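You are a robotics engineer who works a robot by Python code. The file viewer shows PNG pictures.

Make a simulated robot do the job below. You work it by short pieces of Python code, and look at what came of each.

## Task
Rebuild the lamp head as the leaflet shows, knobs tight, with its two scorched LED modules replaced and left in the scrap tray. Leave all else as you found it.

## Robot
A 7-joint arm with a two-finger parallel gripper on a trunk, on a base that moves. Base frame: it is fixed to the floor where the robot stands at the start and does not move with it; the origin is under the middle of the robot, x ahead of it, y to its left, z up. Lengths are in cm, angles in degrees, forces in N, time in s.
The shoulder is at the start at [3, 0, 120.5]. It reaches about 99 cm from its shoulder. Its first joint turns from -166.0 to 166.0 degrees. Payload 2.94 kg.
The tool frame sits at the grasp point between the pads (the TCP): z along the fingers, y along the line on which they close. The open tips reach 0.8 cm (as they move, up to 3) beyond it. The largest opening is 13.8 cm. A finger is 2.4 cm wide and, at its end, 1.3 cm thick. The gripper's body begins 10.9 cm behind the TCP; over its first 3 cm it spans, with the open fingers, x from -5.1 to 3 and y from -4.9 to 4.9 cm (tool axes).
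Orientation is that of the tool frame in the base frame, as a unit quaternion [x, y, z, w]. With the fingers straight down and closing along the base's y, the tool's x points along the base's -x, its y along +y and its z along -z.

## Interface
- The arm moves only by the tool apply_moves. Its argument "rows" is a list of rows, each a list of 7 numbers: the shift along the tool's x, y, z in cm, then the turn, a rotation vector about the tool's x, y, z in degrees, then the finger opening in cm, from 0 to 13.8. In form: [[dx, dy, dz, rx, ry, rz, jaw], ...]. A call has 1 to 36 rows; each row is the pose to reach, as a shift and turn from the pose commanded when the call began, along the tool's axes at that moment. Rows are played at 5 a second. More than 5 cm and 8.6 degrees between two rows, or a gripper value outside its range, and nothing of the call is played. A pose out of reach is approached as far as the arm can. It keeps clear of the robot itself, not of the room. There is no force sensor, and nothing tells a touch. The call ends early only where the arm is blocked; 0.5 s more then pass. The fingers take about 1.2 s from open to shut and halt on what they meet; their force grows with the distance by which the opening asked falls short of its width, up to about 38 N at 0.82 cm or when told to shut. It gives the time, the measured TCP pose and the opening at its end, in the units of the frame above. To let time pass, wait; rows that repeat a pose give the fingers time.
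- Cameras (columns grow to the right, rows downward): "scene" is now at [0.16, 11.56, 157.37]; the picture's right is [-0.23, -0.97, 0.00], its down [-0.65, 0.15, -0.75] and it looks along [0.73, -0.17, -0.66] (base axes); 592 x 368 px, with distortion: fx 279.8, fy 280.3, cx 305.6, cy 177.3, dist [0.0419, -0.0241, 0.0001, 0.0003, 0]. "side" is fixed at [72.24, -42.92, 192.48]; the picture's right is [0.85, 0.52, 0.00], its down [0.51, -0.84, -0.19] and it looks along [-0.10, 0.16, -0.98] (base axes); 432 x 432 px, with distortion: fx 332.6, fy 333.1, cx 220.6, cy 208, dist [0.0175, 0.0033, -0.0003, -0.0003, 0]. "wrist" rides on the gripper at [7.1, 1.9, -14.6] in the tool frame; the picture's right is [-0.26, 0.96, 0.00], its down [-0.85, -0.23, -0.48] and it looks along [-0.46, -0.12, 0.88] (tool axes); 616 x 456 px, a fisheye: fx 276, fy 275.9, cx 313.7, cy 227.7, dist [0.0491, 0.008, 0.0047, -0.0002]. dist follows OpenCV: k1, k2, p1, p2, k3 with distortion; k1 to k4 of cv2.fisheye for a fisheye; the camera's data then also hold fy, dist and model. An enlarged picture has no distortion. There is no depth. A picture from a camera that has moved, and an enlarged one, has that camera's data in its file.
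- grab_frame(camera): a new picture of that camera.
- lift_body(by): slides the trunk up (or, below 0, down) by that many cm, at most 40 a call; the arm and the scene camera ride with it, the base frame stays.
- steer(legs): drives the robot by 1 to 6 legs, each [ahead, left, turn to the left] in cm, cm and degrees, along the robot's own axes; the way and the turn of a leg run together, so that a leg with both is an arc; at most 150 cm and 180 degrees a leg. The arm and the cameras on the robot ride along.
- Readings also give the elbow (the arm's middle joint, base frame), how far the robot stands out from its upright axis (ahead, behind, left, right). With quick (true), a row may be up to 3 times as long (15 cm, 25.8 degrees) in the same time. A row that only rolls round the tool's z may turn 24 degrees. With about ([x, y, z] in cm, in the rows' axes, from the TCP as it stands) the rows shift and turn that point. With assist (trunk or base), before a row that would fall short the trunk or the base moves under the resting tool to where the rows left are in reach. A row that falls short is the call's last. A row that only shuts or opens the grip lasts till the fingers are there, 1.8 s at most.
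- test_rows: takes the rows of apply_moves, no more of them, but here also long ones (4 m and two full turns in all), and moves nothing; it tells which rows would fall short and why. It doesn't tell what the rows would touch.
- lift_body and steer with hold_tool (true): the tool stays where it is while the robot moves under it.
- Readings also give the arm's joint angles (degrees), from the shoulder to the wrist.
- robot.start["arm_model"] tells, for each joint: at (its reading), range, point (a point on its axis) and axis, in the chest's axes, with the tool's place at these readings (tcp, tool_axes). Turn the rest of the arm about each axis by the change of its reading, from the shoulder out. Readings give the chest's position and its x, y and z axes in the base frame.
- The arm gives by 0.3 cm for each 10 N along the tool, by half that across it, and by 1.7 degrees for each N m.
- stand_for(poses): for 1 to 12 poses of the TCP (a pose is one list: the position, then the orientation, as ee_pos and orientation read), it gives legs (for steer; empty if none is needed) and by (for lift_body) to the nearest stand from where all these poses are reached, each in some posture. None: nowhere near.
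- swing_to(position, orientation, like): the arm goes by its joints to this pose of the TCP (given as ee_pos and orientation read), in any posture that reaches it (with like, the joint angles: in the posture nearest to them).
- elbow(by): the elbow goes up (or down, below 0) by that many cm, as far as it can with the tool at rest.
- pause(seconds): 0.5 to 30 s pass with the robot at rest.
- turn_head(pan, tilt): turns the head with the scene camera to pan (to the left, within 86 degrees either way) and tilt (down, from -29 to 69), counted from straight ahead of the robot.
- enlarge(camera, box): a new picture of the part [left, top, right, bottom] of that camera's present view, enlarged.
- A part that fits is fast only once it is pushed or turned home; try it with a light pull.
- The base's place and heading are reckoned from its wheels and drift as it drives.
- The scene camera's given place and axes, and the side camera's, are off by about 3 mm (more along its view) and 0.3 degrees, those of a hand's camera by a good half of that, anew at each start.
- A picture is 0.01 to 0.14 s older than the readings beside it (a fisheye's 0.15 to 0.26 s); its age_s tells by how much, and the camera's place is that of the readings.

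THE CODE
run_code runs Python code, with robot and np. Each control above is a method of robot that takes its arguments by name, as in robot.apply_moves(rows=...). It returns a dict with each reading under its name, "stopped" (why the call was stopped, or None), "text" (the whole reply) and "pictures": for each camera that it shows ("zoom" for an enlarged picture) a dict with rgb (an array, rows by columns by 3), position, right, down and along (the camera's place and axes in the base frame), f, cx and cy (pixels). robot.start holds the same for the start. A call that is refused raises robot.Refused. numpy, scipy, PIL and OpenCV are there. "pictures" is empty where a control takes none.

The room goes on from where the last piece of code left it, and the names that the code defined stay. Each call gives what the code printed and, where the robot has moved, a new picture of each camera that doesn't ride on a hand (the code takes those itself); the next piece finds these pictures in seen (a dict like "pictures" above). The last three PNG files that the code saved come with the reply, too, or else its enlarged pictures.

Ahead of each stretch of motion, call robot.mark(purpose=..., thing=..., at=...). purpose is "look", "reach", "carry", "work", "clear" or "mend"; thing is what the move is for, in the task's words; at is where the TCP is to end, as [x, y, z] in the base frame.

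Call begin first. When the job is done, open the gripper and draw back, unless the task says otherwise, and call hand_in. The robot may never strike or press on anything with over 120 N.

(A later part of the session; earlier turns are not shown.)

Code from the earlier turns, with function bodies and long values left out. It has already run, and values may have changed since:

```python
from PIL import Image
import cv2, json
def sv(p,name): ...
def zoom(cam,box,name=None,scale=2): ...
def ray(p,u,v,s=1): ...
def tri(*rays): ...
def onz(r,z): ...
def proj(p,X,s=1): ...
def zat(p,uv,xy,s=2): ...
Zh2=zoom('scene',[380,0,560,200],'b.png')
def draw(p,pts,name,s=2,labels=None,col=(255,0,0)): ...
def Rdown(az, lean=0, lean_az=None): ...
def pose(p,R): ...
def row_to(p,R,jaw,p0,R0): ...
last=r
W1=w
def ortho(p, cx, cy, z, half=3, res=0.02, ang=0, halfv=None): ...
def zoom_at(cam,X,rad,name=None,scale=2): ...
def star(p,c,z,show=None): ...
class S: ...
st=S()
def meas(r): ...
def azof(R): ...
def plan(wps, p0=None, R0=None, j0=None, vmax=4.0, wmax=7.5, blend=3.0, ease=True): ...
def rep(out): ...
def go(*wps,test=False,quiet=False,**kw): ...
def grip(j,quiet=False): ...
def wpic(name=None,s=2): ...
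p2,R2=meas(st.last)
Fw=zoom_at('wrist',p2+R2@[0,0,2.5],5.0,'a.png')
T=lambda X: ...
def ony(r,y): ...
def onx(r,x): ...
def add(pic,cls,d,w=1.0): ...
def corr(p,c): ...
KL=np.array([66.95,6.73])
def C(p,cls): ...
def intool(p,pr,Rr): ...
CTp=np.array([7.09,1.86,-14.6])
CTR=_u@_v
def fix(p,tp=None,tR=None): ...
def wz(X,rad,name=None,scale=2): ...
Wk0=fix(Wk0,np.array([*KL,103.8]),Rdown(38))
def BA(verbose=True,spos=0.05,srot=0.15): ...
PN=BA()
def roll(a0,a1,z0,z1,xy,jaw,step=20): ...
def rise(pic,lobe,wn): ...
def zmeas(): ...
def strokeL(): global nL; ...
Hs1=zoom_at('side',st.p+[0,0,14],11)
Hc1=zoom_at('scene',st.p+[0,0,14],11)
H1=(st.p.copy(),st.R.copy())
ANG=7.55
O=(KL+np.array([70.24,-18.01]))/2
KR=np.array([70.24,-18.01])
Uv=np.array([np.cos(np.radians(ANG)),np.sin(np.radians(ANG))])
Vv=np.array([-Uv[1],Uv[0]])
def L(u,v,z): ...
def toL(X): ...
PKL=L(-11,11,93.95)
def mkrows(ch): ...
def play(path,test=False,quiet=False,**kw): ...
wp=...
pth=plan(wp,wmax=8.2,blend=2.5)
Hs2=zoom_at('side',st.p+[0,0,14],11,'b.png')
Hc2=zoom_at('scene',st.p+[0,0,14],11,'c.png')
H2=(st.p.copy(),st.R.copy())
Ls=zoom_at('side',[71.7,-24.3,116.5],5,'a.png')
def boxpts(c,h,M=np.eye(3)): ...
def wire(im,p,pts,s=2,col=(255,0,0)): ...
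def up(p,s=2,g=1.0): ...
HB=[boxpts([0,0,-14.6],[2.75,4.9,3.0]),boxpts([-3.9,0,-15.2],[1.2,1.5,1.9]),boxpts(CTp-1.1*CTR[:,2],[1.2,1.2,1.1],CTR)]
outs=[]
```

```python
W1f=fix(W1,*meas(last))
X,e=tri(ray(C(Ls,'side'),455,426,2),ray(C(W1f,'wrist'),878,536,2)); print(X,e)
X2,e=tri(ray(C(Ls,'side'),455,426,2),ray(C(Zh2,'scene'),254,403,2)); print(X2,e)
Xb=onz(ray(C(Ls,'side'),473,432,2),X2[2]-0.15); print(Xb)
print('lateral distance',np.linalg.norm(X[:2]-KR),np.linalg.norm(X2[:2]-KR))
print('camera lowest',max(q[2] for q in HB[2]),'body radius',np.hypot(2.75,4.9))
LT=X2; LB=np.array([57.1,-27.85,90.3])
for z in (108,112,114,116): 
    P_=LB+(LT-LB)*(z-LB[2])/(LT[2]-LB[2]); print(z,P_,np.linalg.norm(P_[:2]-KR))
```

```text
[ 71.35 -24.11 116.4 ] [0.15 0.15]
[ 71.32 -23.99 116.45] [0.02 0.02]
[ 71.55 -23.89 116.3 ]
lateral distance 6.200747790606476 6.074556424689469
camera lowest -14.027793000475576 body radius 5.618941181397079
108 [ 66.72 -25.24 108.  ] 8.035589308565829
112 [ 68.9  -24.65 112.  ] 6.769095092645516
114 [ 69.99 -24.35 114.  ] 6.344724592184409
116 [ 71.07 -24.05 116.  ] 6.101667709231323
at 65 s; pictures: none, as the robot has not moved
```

```python
wp=[([*PKL[:2],97.5],Rdown(214),4.8,2),([*PKL[:2],106],Rdown(180),4.8),([66,-11,110.5],Rdown(100),4.6),([*KR,109],Rdown(48),4.6),([*KR,106.5],Rdown(37.5),4.6,1.2)]
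pth=plan(wp,wmax=8.2,blend=4); print(len(pth))
assert play(pth,test=True)
robot.mark(purpose='reach',thing='right knob',at=[*KR,103.95])
play(pth)
Wr0=wz([*KR,101],5.5,'a.png')
Cr0=zoom_at('scene',[*KR,108],12,'b.png')
Wp0=wz([*PKL[:2],92.4],4,'c.png')
```

```text
26
every row is in reach
t 70.4 tcp [ 70.26 -17.8  106.3 ] err [ 0.02  0.21 -0.2 ] az 37.7 roterr [ 0.33 -0.25  0.17] w 4.66 q [25.1, 20.1, 18.3, 110.4, -7.8, 50.5, 139.7] chest [23.52, -10.47, 120.45]
at 70 s; pictures: scene, side, a.png, b.png, c.png
```

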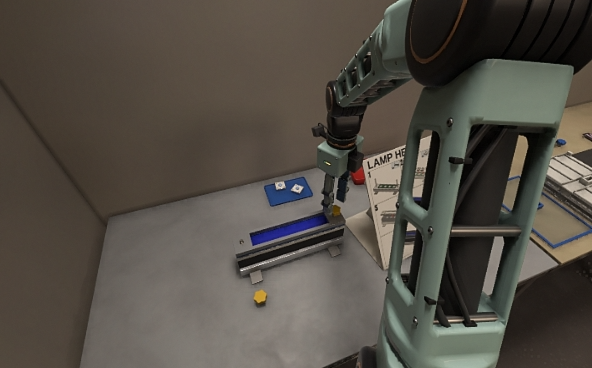

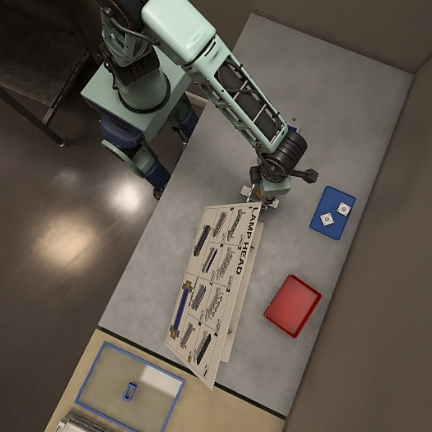

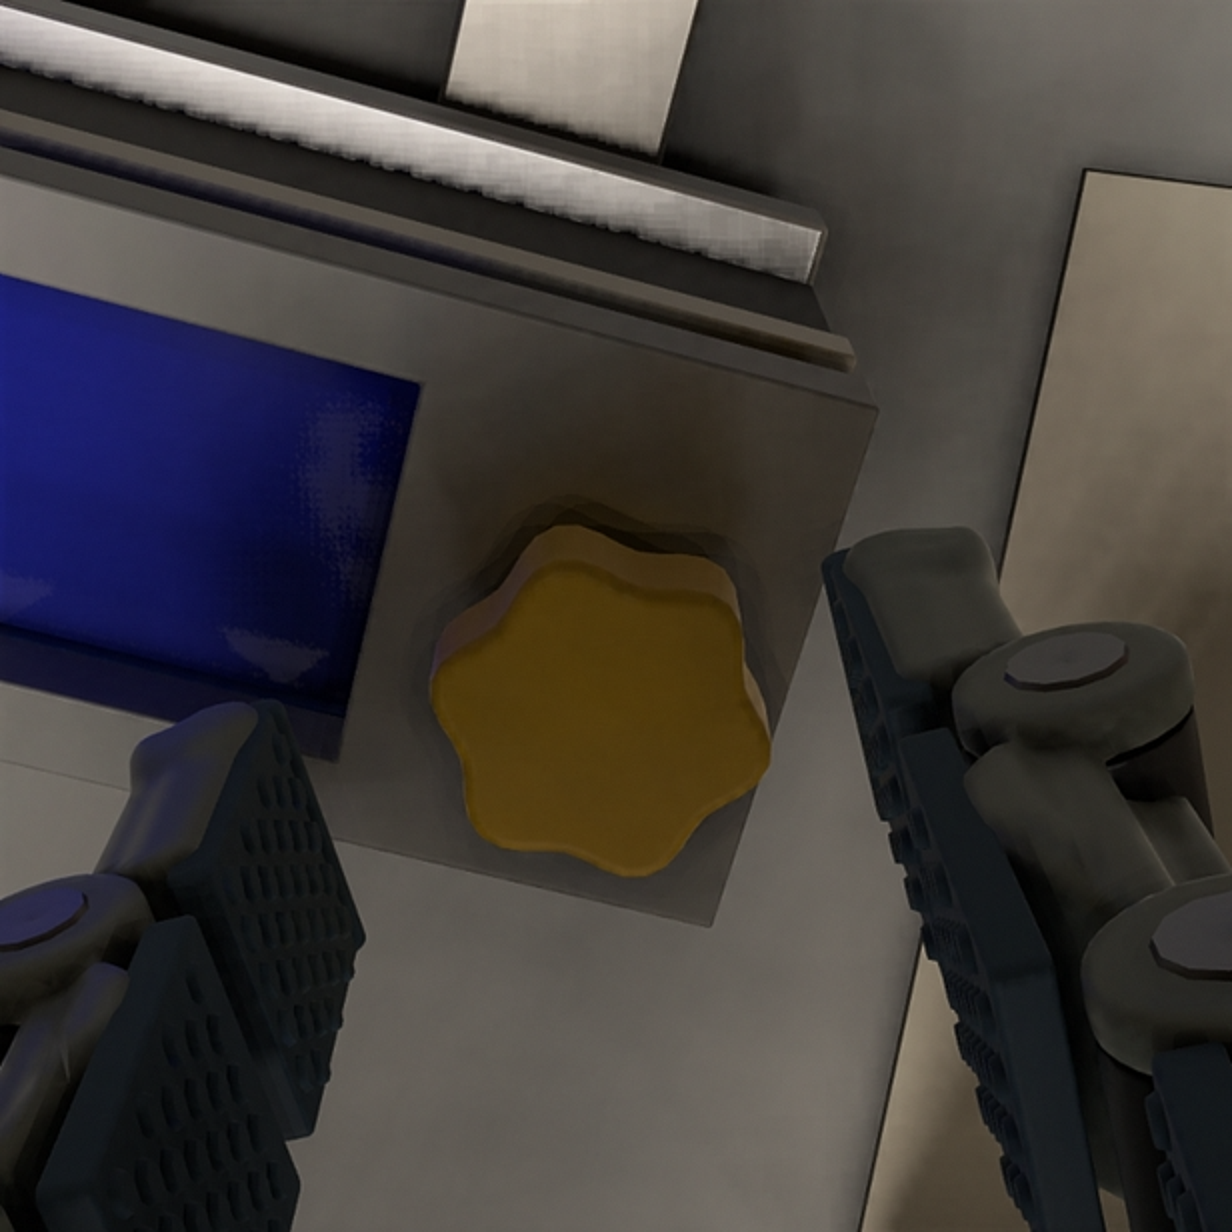

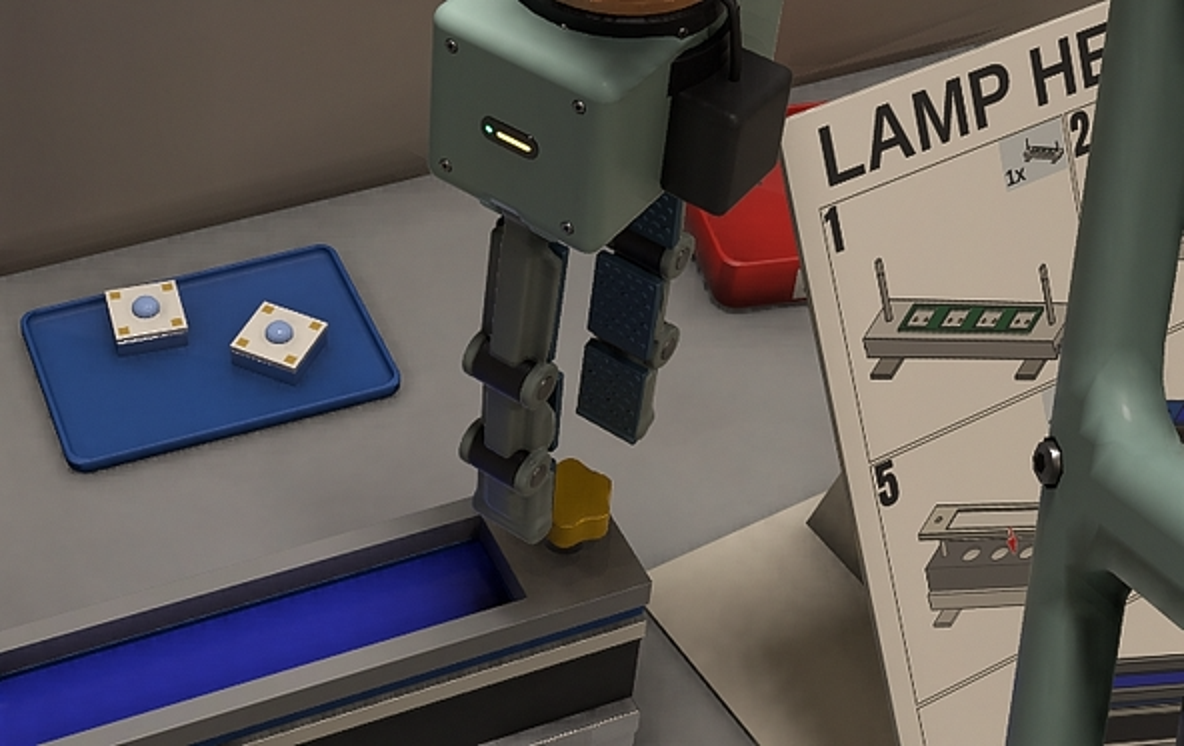

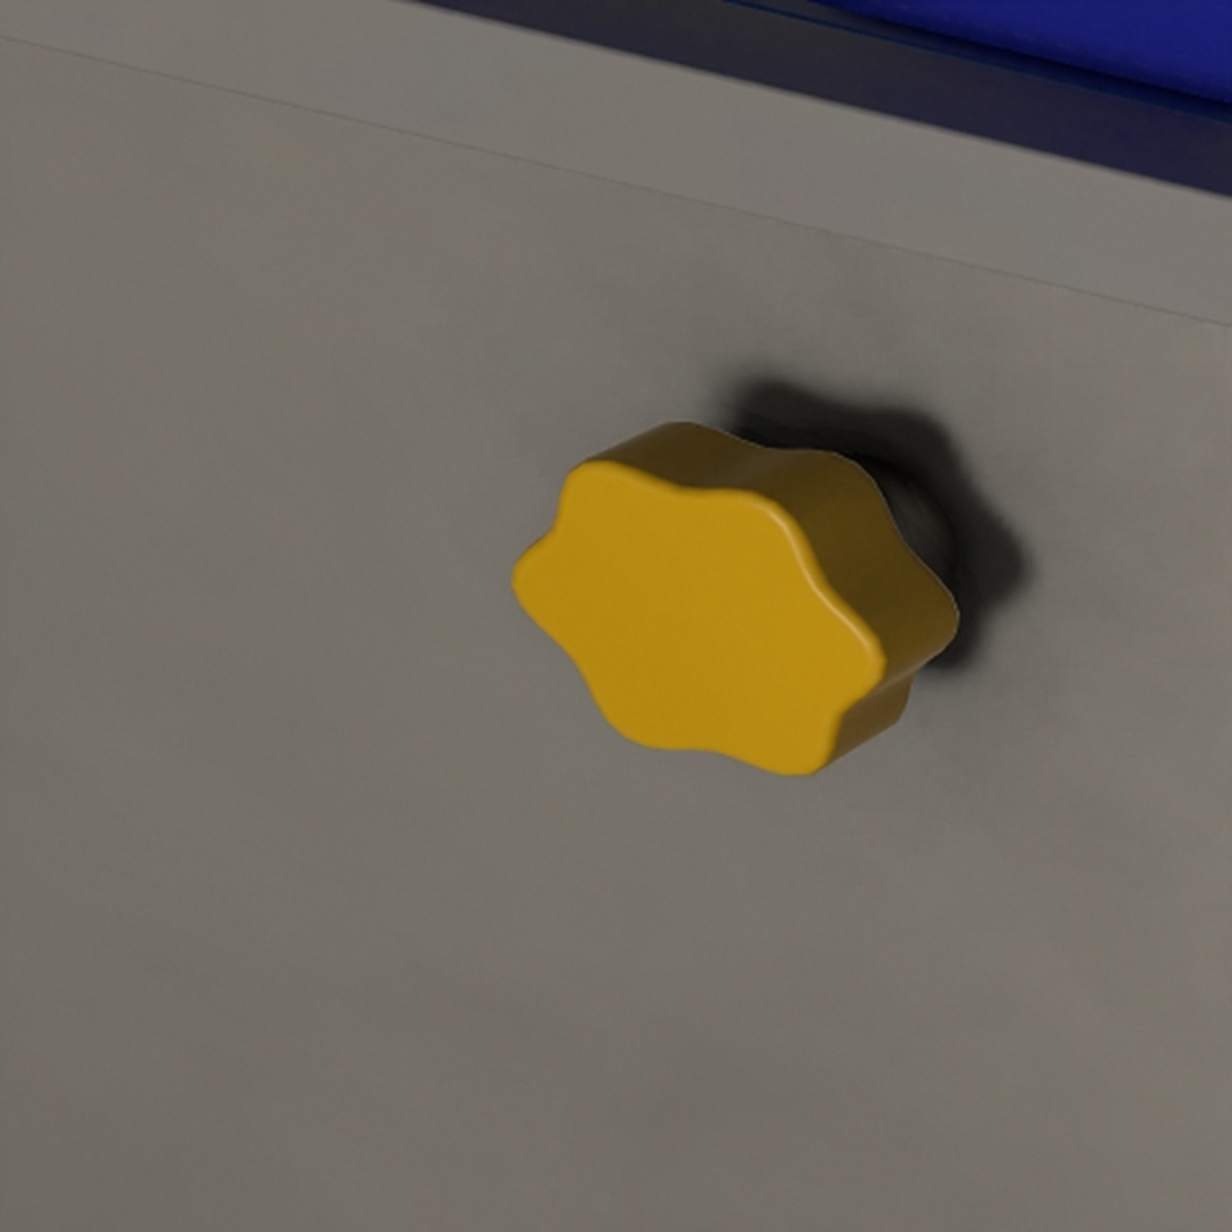

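```python
q=C(Wr0,'wrist')
print('knob',onz(ray(q,602,720,2),102.29),'KR',KR)
for k,uv in {'wFR':(421,382),'wNR':(337,764),'tNR':(712,927)}.items(): print(k,onz(ray(q,*uv,2),99.96)-PN[k])
print('tFR',toL(onz(ray(q,879,408,2),99.96)),toL(onz(ray(q,712,927,2),99.96)))
print(star(C(Wp0,'wrist'),PKL[:2],92.4))
print(star(q,KR,102.29,'a.png'))
print(tri(ray(C(Cr0,'scene'),783,120,2),ray(C(Ls,'side'),455,426,2)))
```

```text
knob [ 70.2  -18.21 102.29] KR [ 70.24 -18.01]
wFR [-0.02 -0.28 -0.  ]
wNR [-0.07 -0.28 -0.01]
tNR [-0.03 -0.23  0.01]
tFR [  2.78 -14.67  99.96] [ -2.97 -14.68  99.96]
(array([56.64,  3.65]), np.float64(-21.924188132824465), np.float64(1.5471096365489356))
(array([ 70.27, -18.2 ]), np.float64(-22.300306121828616), np.float64(1.7859561259805234))
(array([ 71.3 , -24.04, 116.53]), array([0.05, 0.05]))
at 70 s; pictures: a.png
```

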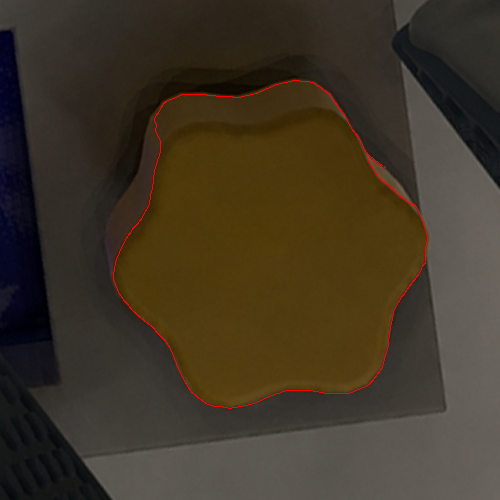

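```python
print(Cr0['position'],st.last['robot x, y, heading'])
KRc=np.array([70.21,-18.19])
go(([*KRc,105.3],Rdown(37.5),4.4,1.2),([*KRc,104.0],Rdown(37.5),4.2,0.9))
grip(1.5)
Wr1=wz([*KR,100],7.5,'a.png')
def leafshift():
    z=zoom('side',[190,310,262,382]); 
    a=cv2.cvtColor(z['rgb'],cv2.COLOR_RGB2GRAY).astype(np.float32)
    if not hasattr(st,'leaf'): st.leaf=a
    return np.round(cv2.phaseCorrelate(st.leaf,a)[0],2)
print(leafshift())
robot.mark(purpose='work',thing='right knob',at=[*KRc,104.1])
play(roll(37.5,150,104.0,104.04,KRc,1.5,step=12))
print(leafshift())
Cr1=zoom_at('scene',[71,-22,114],9,'b.png')
Sr1=zoom_at('side',[71,-22,114],9,'c.png')
```

```text
[ 23.71   0.97 157.35] [23.44, -10.4, 0.2]
t 71.4 tcp [ 70.31 -18.04 103.91] err [ 0.1   0.15 -0.09] az 37.7 roterr [ 0.22 -0.29  0.17] w 4.28 q [24.5, 22.4, 17.4, 111.8, -8.7, 46.9, 140.2] chest [23.53, -10.48, 120.45]
t 72.2 tcp [ 70.31 -18.05 103.91] err [ 0.1   0.14 -0.09] az 37.7 roterr [ 0.22 -0.29  0.17] w 2.86 q [24.4, 22.4, 17.4, 111.8, -8.7, 46.8, 140.2] chest [23.53, -10.47, 120.45]
[0. 0.]
t 75.1 tcp [ 70.33 -18.04 103.95] err [ 0.12  0.15 -0.09] az 150.1 roterr [0.17 0.19 0.09] w 2.86 q [44.7, 27.7, 43.0, 111.4, -24.1, 50.4, 40.9] chest [23.55, -10.48, 120.45]
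[-0.    0.01]
at 75 s; pictures: scene, side, a.png, b.png, c.png
```

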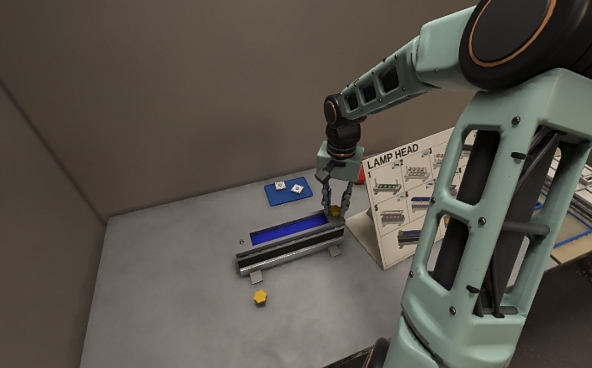

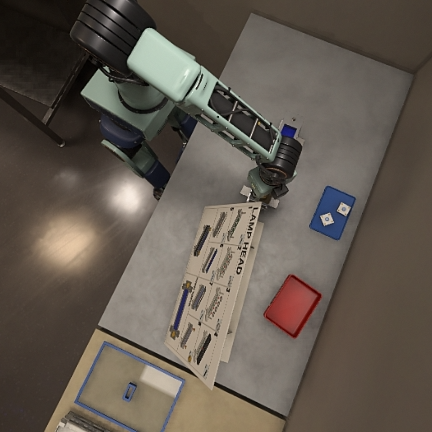

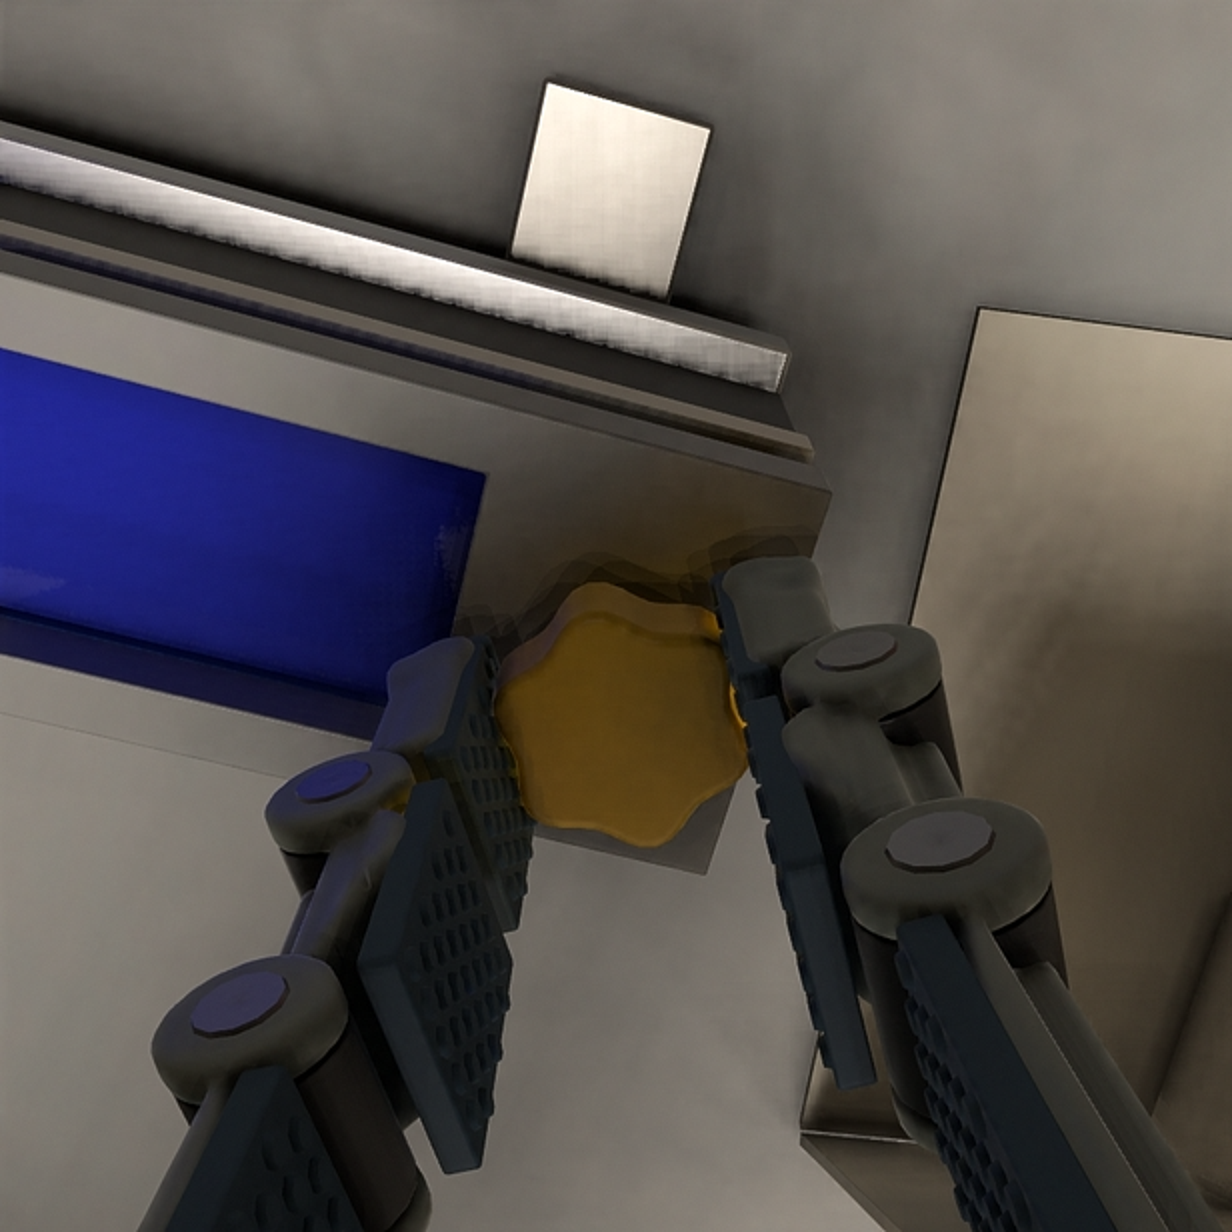

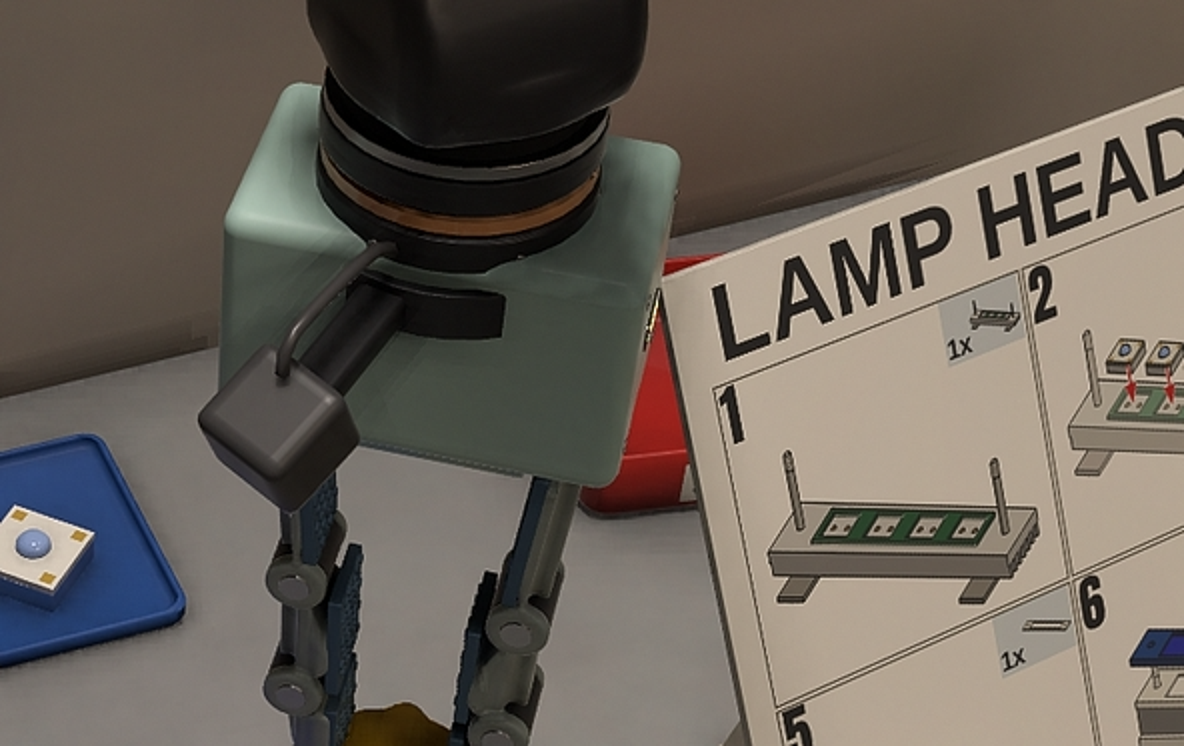

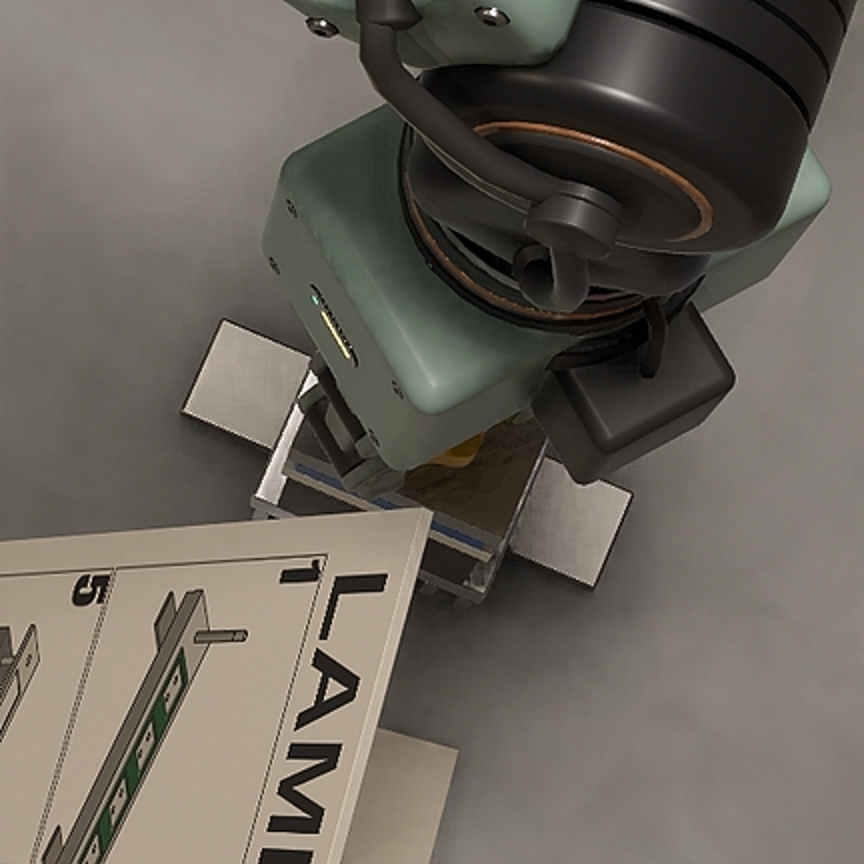

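```python
play(roll(150,275,104.04,104.09,KRc,1.5,step=14))
print(leafshift(),st.last['elbow'])
Cr2=zoom_at('scene',[71,-22,116],8,'b.png')
Sr2=zoom_at('side',[71,-22,116],8,'c.png')
```

```text
t 77.7 tcp [ 70.34 -17.85 104.1 ] err [0.13 0.34 0.01] az 275.1 roterr [0.08 0.08 0.11] w 2.86 q [61.6, 42.3, 69.5, 111.5, -46.4, 60.7, -66.2] chest [23.53, -10.47, 120.5]
[-0.01  0.01] [41.55, -30.92, 146.36]
at 78 s; pictures: scene, side, b.png, c.png
```

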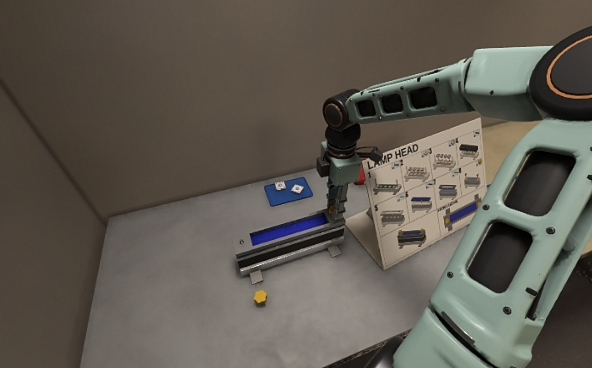

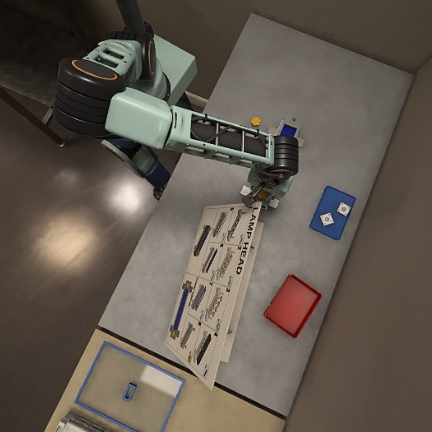

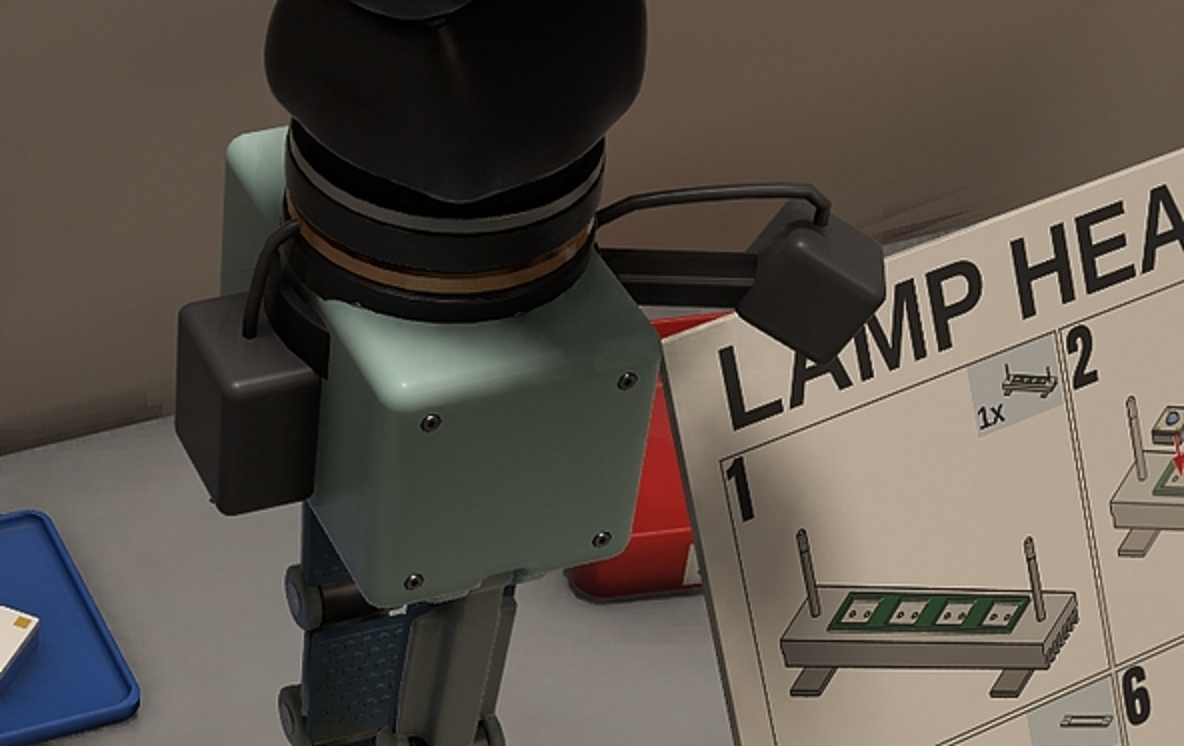

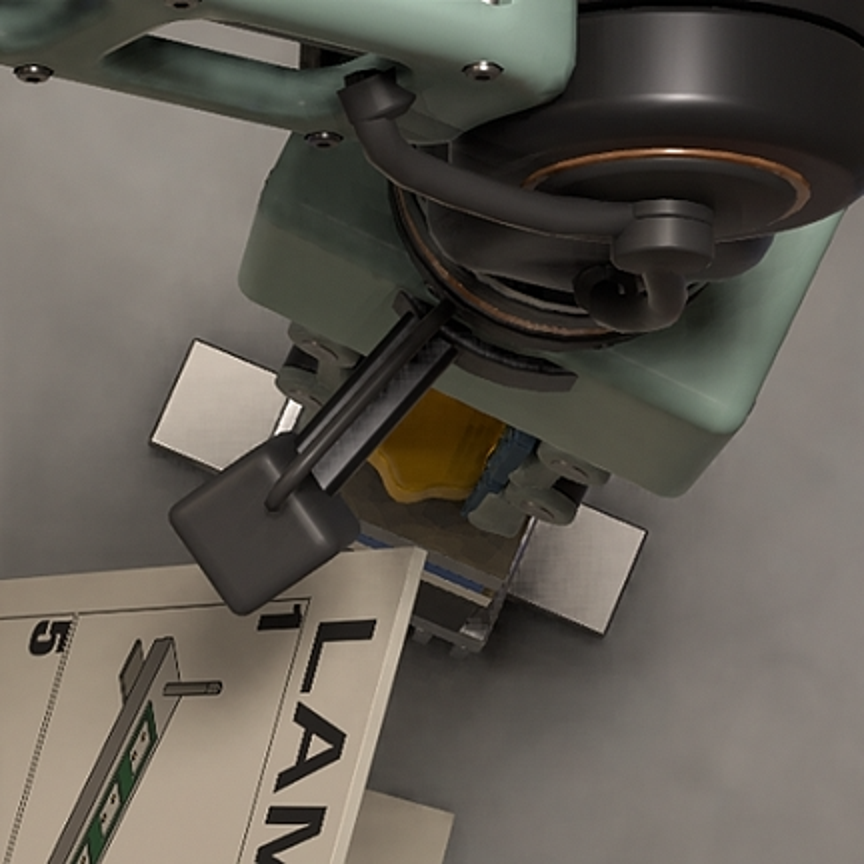

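```python
print(tri(ray(C(Cr2,'scene'),828,367,2),ray(C(Sr2,'side'),170,515,2)),tri(ray(C(Cr2,'scene'),737,312,2),ray(C(Sr2,'side'),290,435,2)))
pth=roll(275,377.5,104.09,104.13,KRc,1.5,step=9)
assert play(pth,test=True)
play(pth)
print(leafshift(),st.last['elbow'])
```

```text
(array([ 67.38, -26.05, 118.28]), array([0.25, 0.25])) (array([ 68.41, -24.06, 119.38]), array([0.05, 0.05]))
every row is in reach
t 80.7 tcp [ 70.34 -17.85 104.13] err [0.13 0.34 0.  ] az 17.8 roterr [-0.02  0.11  0.33] w 2.86 q [66.6, 59.2, 85.3, 111.6, -62.4, 75.3, -157.7] chest [23.6, -10.63, 120.48]
[-0.    0.01] [42.21, -37.48, 138.18]
at 81 s; pictures: scene, side, 226_zoom.png
```

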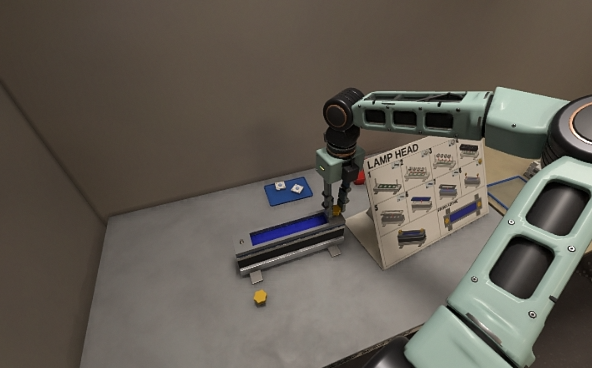

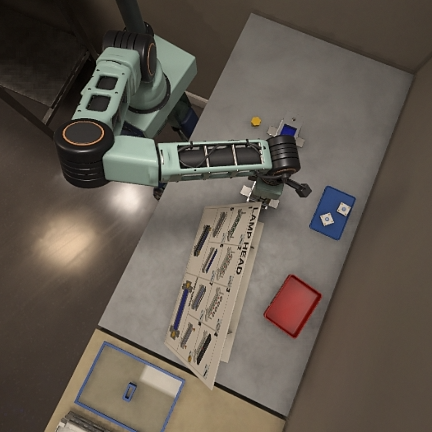

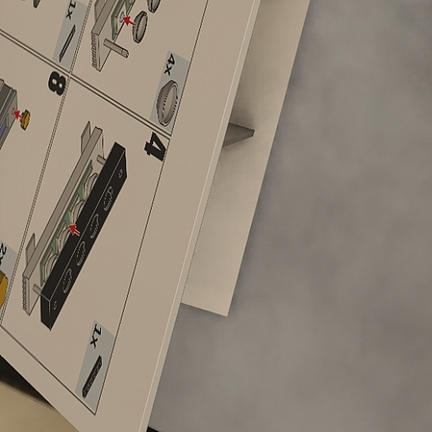

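```python
nR=340/360
def strokeR(pull):
    global nR
    z=104.0+0.125*nR
    play([(np.array([*KRc,z]),st.R,4.5)],quiet=True)
    play(roll(377.5,17.5,z,z,KRc,4.5,step=20),quiet=True)
    grip(1.5,quiet=True)
    play(roll(17.5,377.5,z+(0.1 if pull else 0),z+0.125+pull,KRc,1.5,step=18)); nR+=1
    e=zmeas()-st.p[2]; s=leafshift(); print(round(nR,2),'z lag',round(e,2),'leaflet',s); assert np.abs(s).max()<1.5
    return e
for i in range(3): strokeR(0)
e=strokeR(0.5)
Cr3=zoom_at('scene',[*KR,101],4,'b.png')
```

```text
t 91.7 tcp [ 70.07 -18.02 104.27] err [-0.14  0.17  0.03] az 17.4 roterr [ 0.11  0.02 -0.12] w 2.88 q [66.9, 59.4, 85.6, 111.5, -62.3, 75.5, -157.4] chest [23.59, -10.61, 120.49]
1.94 z lag -0.06 leaflet [-0.  0.]
t 102.4 tcp [ 70.37 -18.01 104.43] err [0.16 0.18 0.06] az 17.4 roterr [ 0.23  0.03 -0.14] w 2.85 q [66.8, 59.4, 85.7, 111.3, -62.2, 75.7, -157.5] chest [23.59, -10.63, 120.53]
2.94 z lag 0.01 leaflet [-0.    0.01]
t 113.2 tcp [ 70.27 -17.98 104.54] err [0.06 0.21 0.05] az 17.4 roterr [ 0.24 -0.08 -0.12] w 2.88 q [66.9, 59.3, 86.0, 111.2, -62.0, 75.9, -157.6] chest [23.59, -10.62, 120.43]
3.94 z lag -0.02 leaflet [-0.    0.01]
t 123.9 tcp [ 70.24 -17.99 105.04] err [ 0.03  0.2  -0.08] az 17.5 roterr [ 0.15 -0.21 -0.01] w 2.87 q [67.2, 59.1, 86.5, 111.1, -61.7, 76.2, -157.8] chest [23.68, -10.65, 120.59]
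4.94 z lag -0.06 leaflet [0.   0.01]
at 124 s; pictures: scene, side, b.png
```

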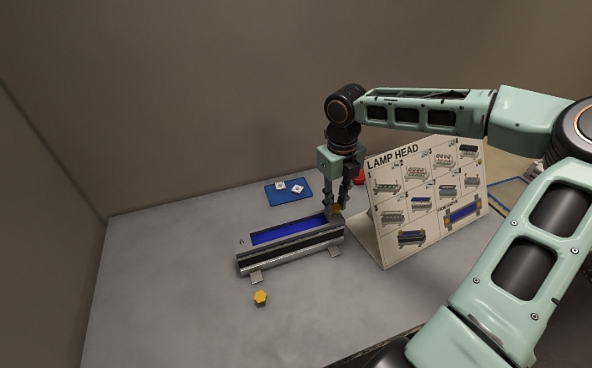

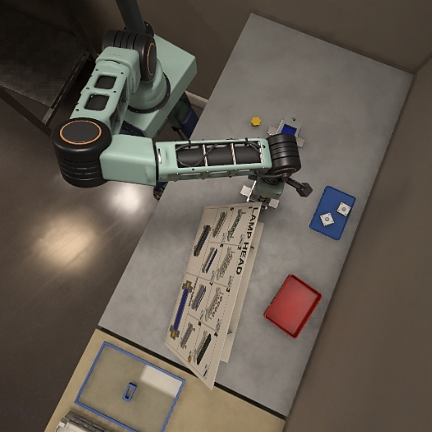

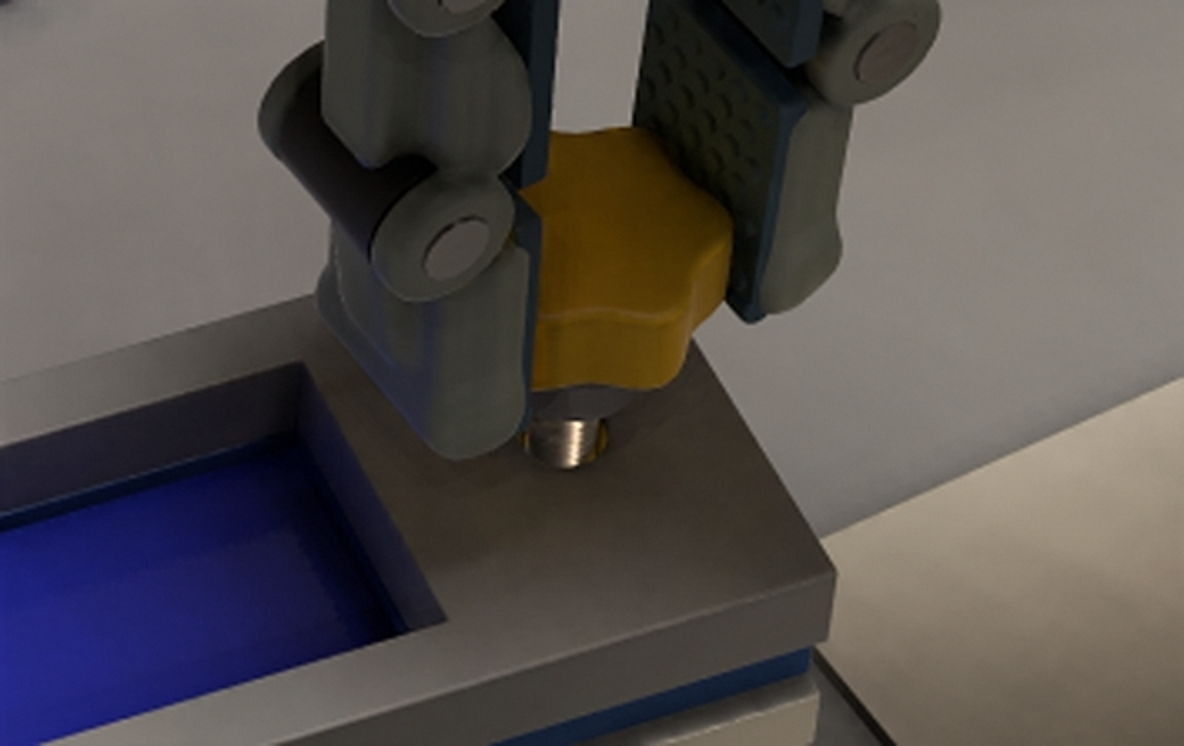

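```python
PKR=L(-11,-5,94.1)
wp=[([*KRc,108],Rdown(375),1.5,1.3),([64.5,-14.5,109],Rdown(355),1.5,3),([*PKR[:2],105],Rdown(335),1.5,3),([*PKR[:2],95.5],Rdown(317.5),1.5,2.5),([*PKR[:2],94.1],Rdown(317.5),1.5,0.6)]
pth=plan(wp,wmax=8.2,blend=2.0); print(len(pth))
assert play(pth,test=True)
robot.mark(purpose='carry',thing='right knob',at=list(PKR))
play(pth)
robot.mark(purpose='clear',thing='right knob',at=[*PKR[:2],97.5])
grip(4.8)
AZ=270+ANG
wp=[([*PKR[:2],97.5],Rdown(317.5),4.8,1.8),([*PKR[:2],105.5],Rdown(300),7),(L(0,-0.1,107),Rdown(AZ),7.8,3),(L(0,-0.1,104.5),Rdown(AZ),7.8,1.0)]
robot.mark(purpose='reach',thing='top frame',at=list(L(0,0,101.9)))
go(*wp,blend=3)
Wb0=fix(wpic('a.png'))
Cb0=zoom('scene',[226,196,354,288],'b.png')
Wb1=wz(L(0,0,100),8,'c.png')
```

```text
15
every row is in reach
t 127.3 tcp [ 58.45 -11.86  93.86] err [ 0.1   0.18 -0.24] az 317.5 roterr [ 0.17 -0.19  0.05] w 2.87 q [60.9, 44.7, 67.0, 138.2, -67.5, 44.2, -79.3] chest [23.7, -10.64, 120.56]
t 127.8 tcp [ 58.45 -11.86  93.86] err [ 0.1   0.18 -0.24] az 317.5 roterr [ 0.17 -0.19  0.05] w 4.76 q [60.8, 44.7, 67.0, 138.2, -67.5, 44.2, -79.3] chest [23.68, -10.65, 120.56]
t 130.7 tcp [ 68.82  -5.6  104.44] err [ 0.21  0.14 -0.06] az 277.5 roterr [-0.15 -0.17 -0.01] w 7.84 q [46.4, 36.9, 68.0, 115.1, -41.6, 57.2, -55.0] chest [23.54, -10.59, 120.45]
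at 131 s; pictures: scene, side, a.png, b.png, c.png
```

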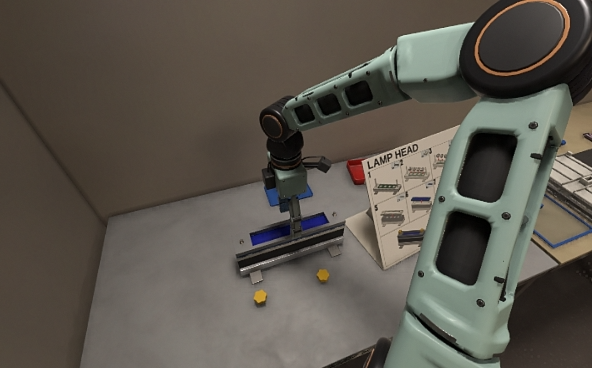

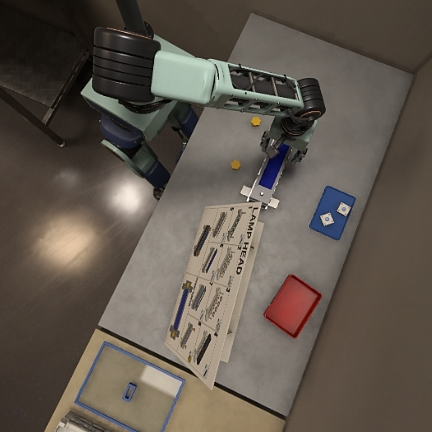

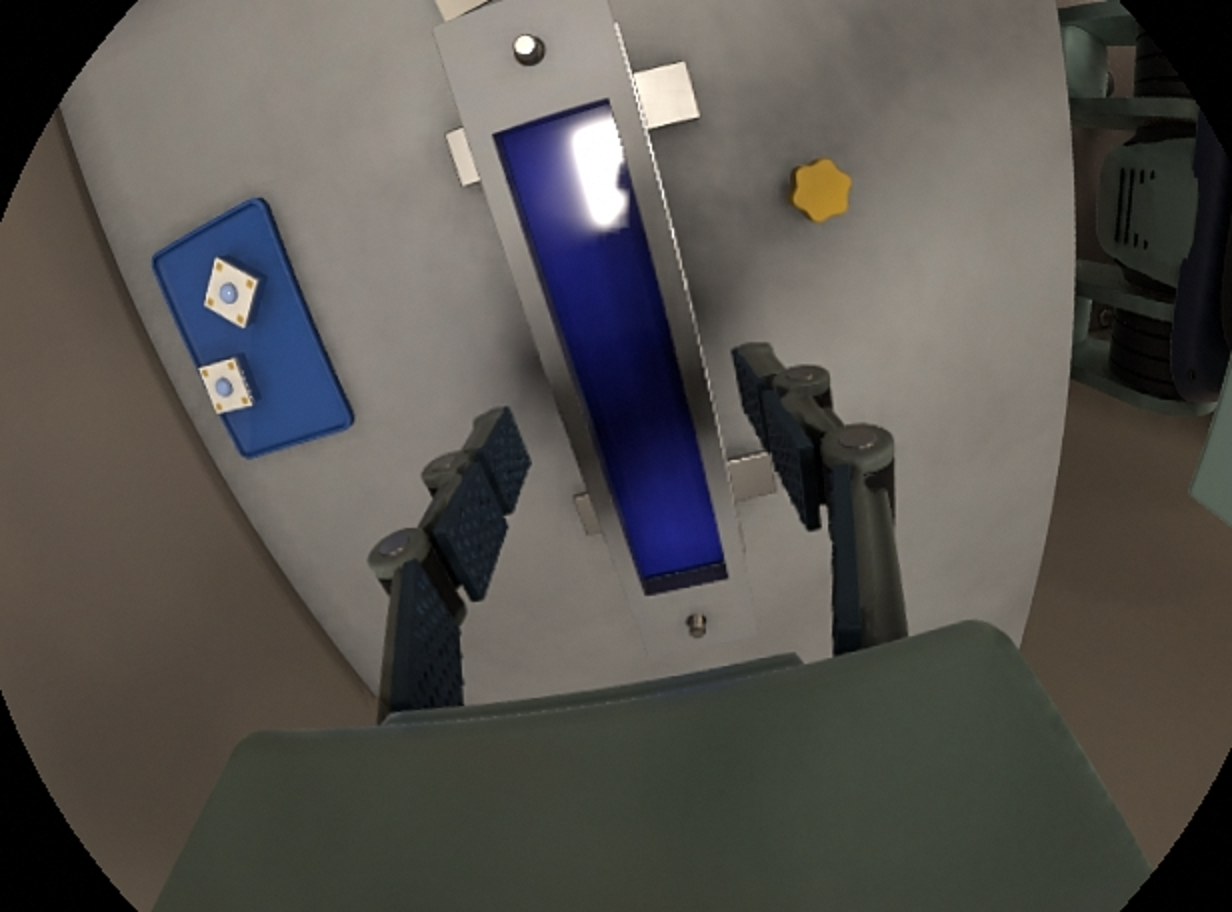

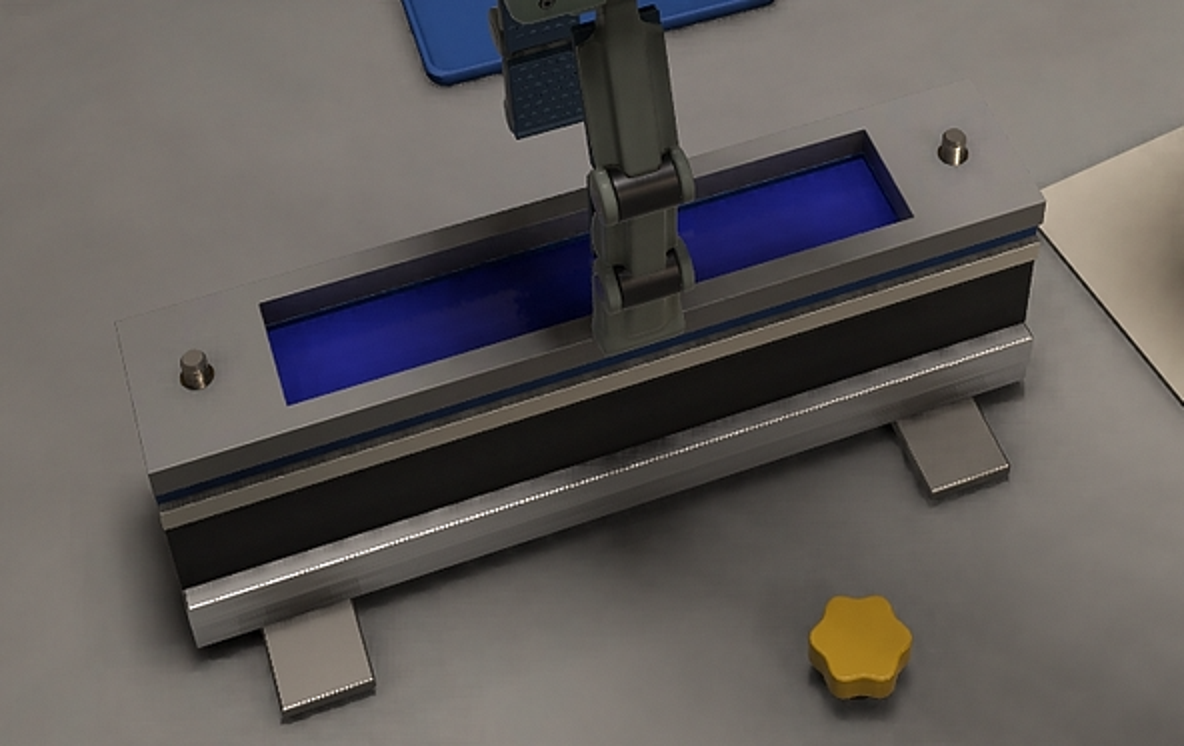

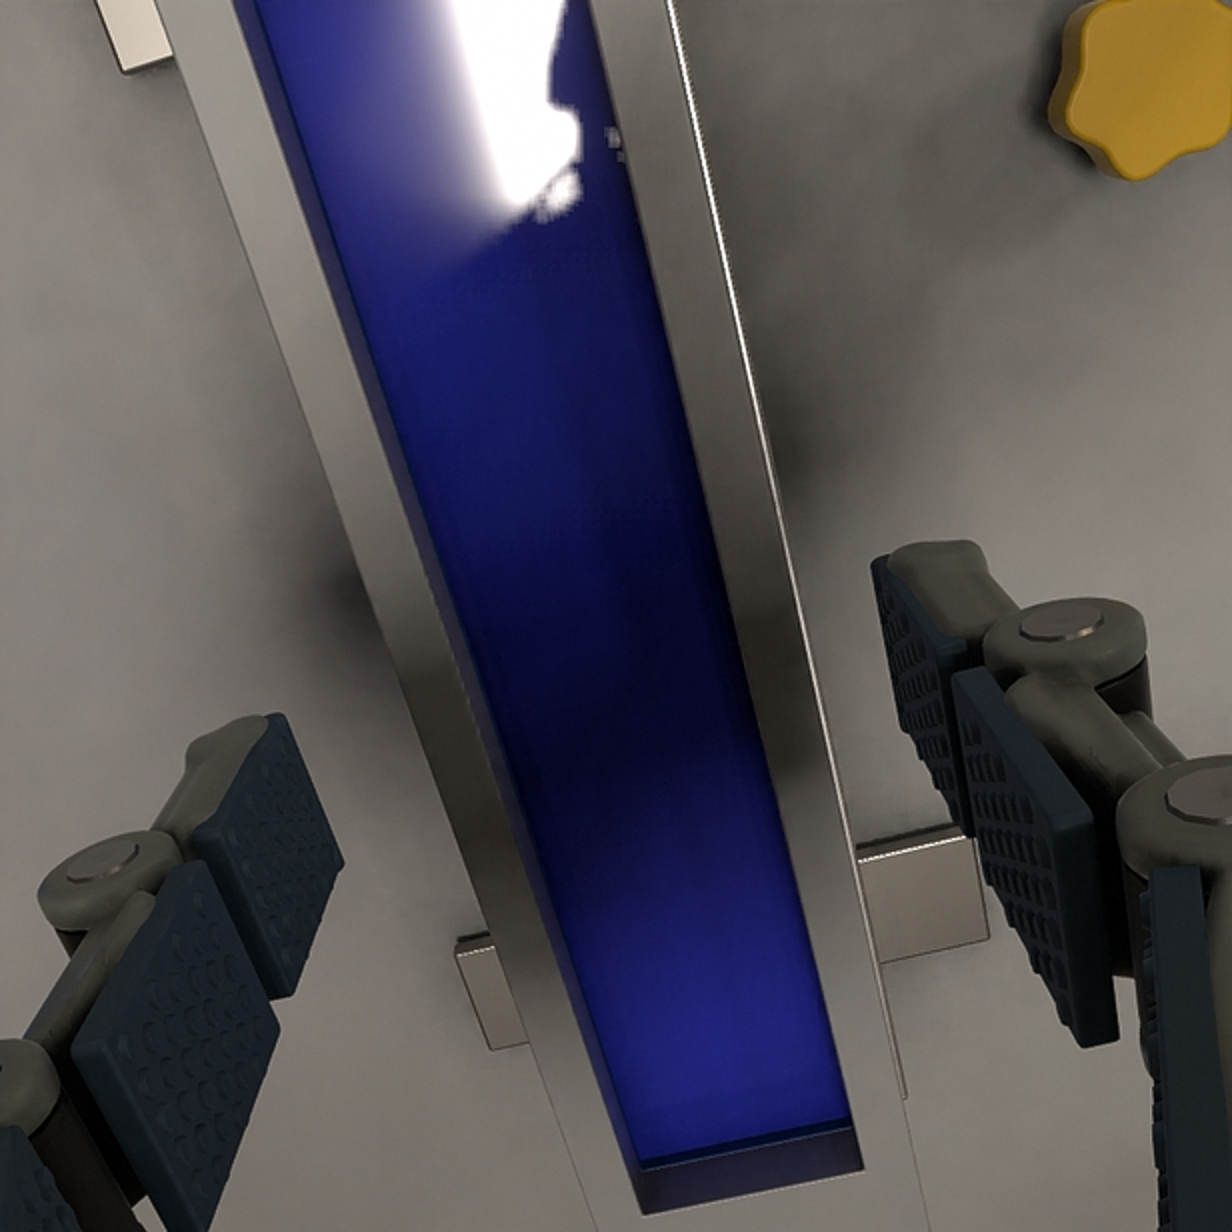

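```python
def tl(p): return intool(C(p,'wrist'),*p['tool'])
def onplane(r,ax,val): o,d=r; return o+d*(val-o[ax])/d[ax]
q=tl(Wb1); print('w7.8',onplane(ray(q,285,714,2),0,1.19),onplane(ray(q,345,864,2),0,-1.19),onplane(ray(q,871,561,2),0,1.19), onplane(ray(q,285,714,2),1,-4.0),onplane(ray(q,871,561,2),1,4.0))
q=tl(Wr0); print('w4.66',onplane(ray(q,278,702,2),0,1.19),onplane(ray(q,366,938,2),0,-1.19),onplane(ray(q,822,565,2),0,1.19),onplane(ray(q,278,702,2),1,-2.43),onplane(ray(q,822,565,2),1,2.43))
q=tl(Wk0); print('w2.86',onplane(ray(q,432,551,2),0,1.19),onplane(ray(q,732,475,2),0,1.19))
q=tl(fix(Fw,p2,R2)); print('w5.04',onplane(ray(q,265,603,2),0,1.19),onplane(ray(q,348,838,2),0,-1.19),onplane(ray(q,882,445,2),0,1.19))
q=C(Wb1,'wrist')
for uv in [(642,1215),(863,1169),(156,0),(482,900),(667,0),(905,1110),(233,0),(588,0)]: print(uv,toL(onz(ray(q,*uv,2),99.96)))
SR0=wz(L(0,-12.5,100),3.5,'a.png'); SL0=wz(L(0,12.5,100),3.5,'b.png')
```

```text
w7.8 [ 1.19 -3.91  2.81] [-1.19 -3.94  2.86] [1.19 3.95 2.79] [ 1.1  -4.    3.07] [1.03 4.   3.25]
w4.66 [ 1.19 -2.36  3.06] [-1.19 -2.36  3.12] [1.19 2.35 2.93] [ 1.1  -2.43  3.34] [-0.11  2.43  6.68]
w2.86 [ 1.19 -1.45  3.09] [1.19 1.43 3.02]
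w5.04 [ 1.19 -2.71  3.05] [-1.19 -2.75  3.04] [1.19 2.74 2.96]
(642, 1215) [ 1.88 10.02 99.96]
(863, 1169) [-2.09 10.03 99.96]
(156, 0) [ 2.68 -9.49 99.96]
(482, 900) [ 2.67  3.08 99.96]
(667, 0) [-3.04 -7.92 99.96]
(905, 1110) [-3.01  8.94 99.96]
(233, 0) [ 1.82 -9.26 99.96]
(588, 0) [-2.16 -8.17 99.96]
at 131 s; pictures: a.png, b.png
```

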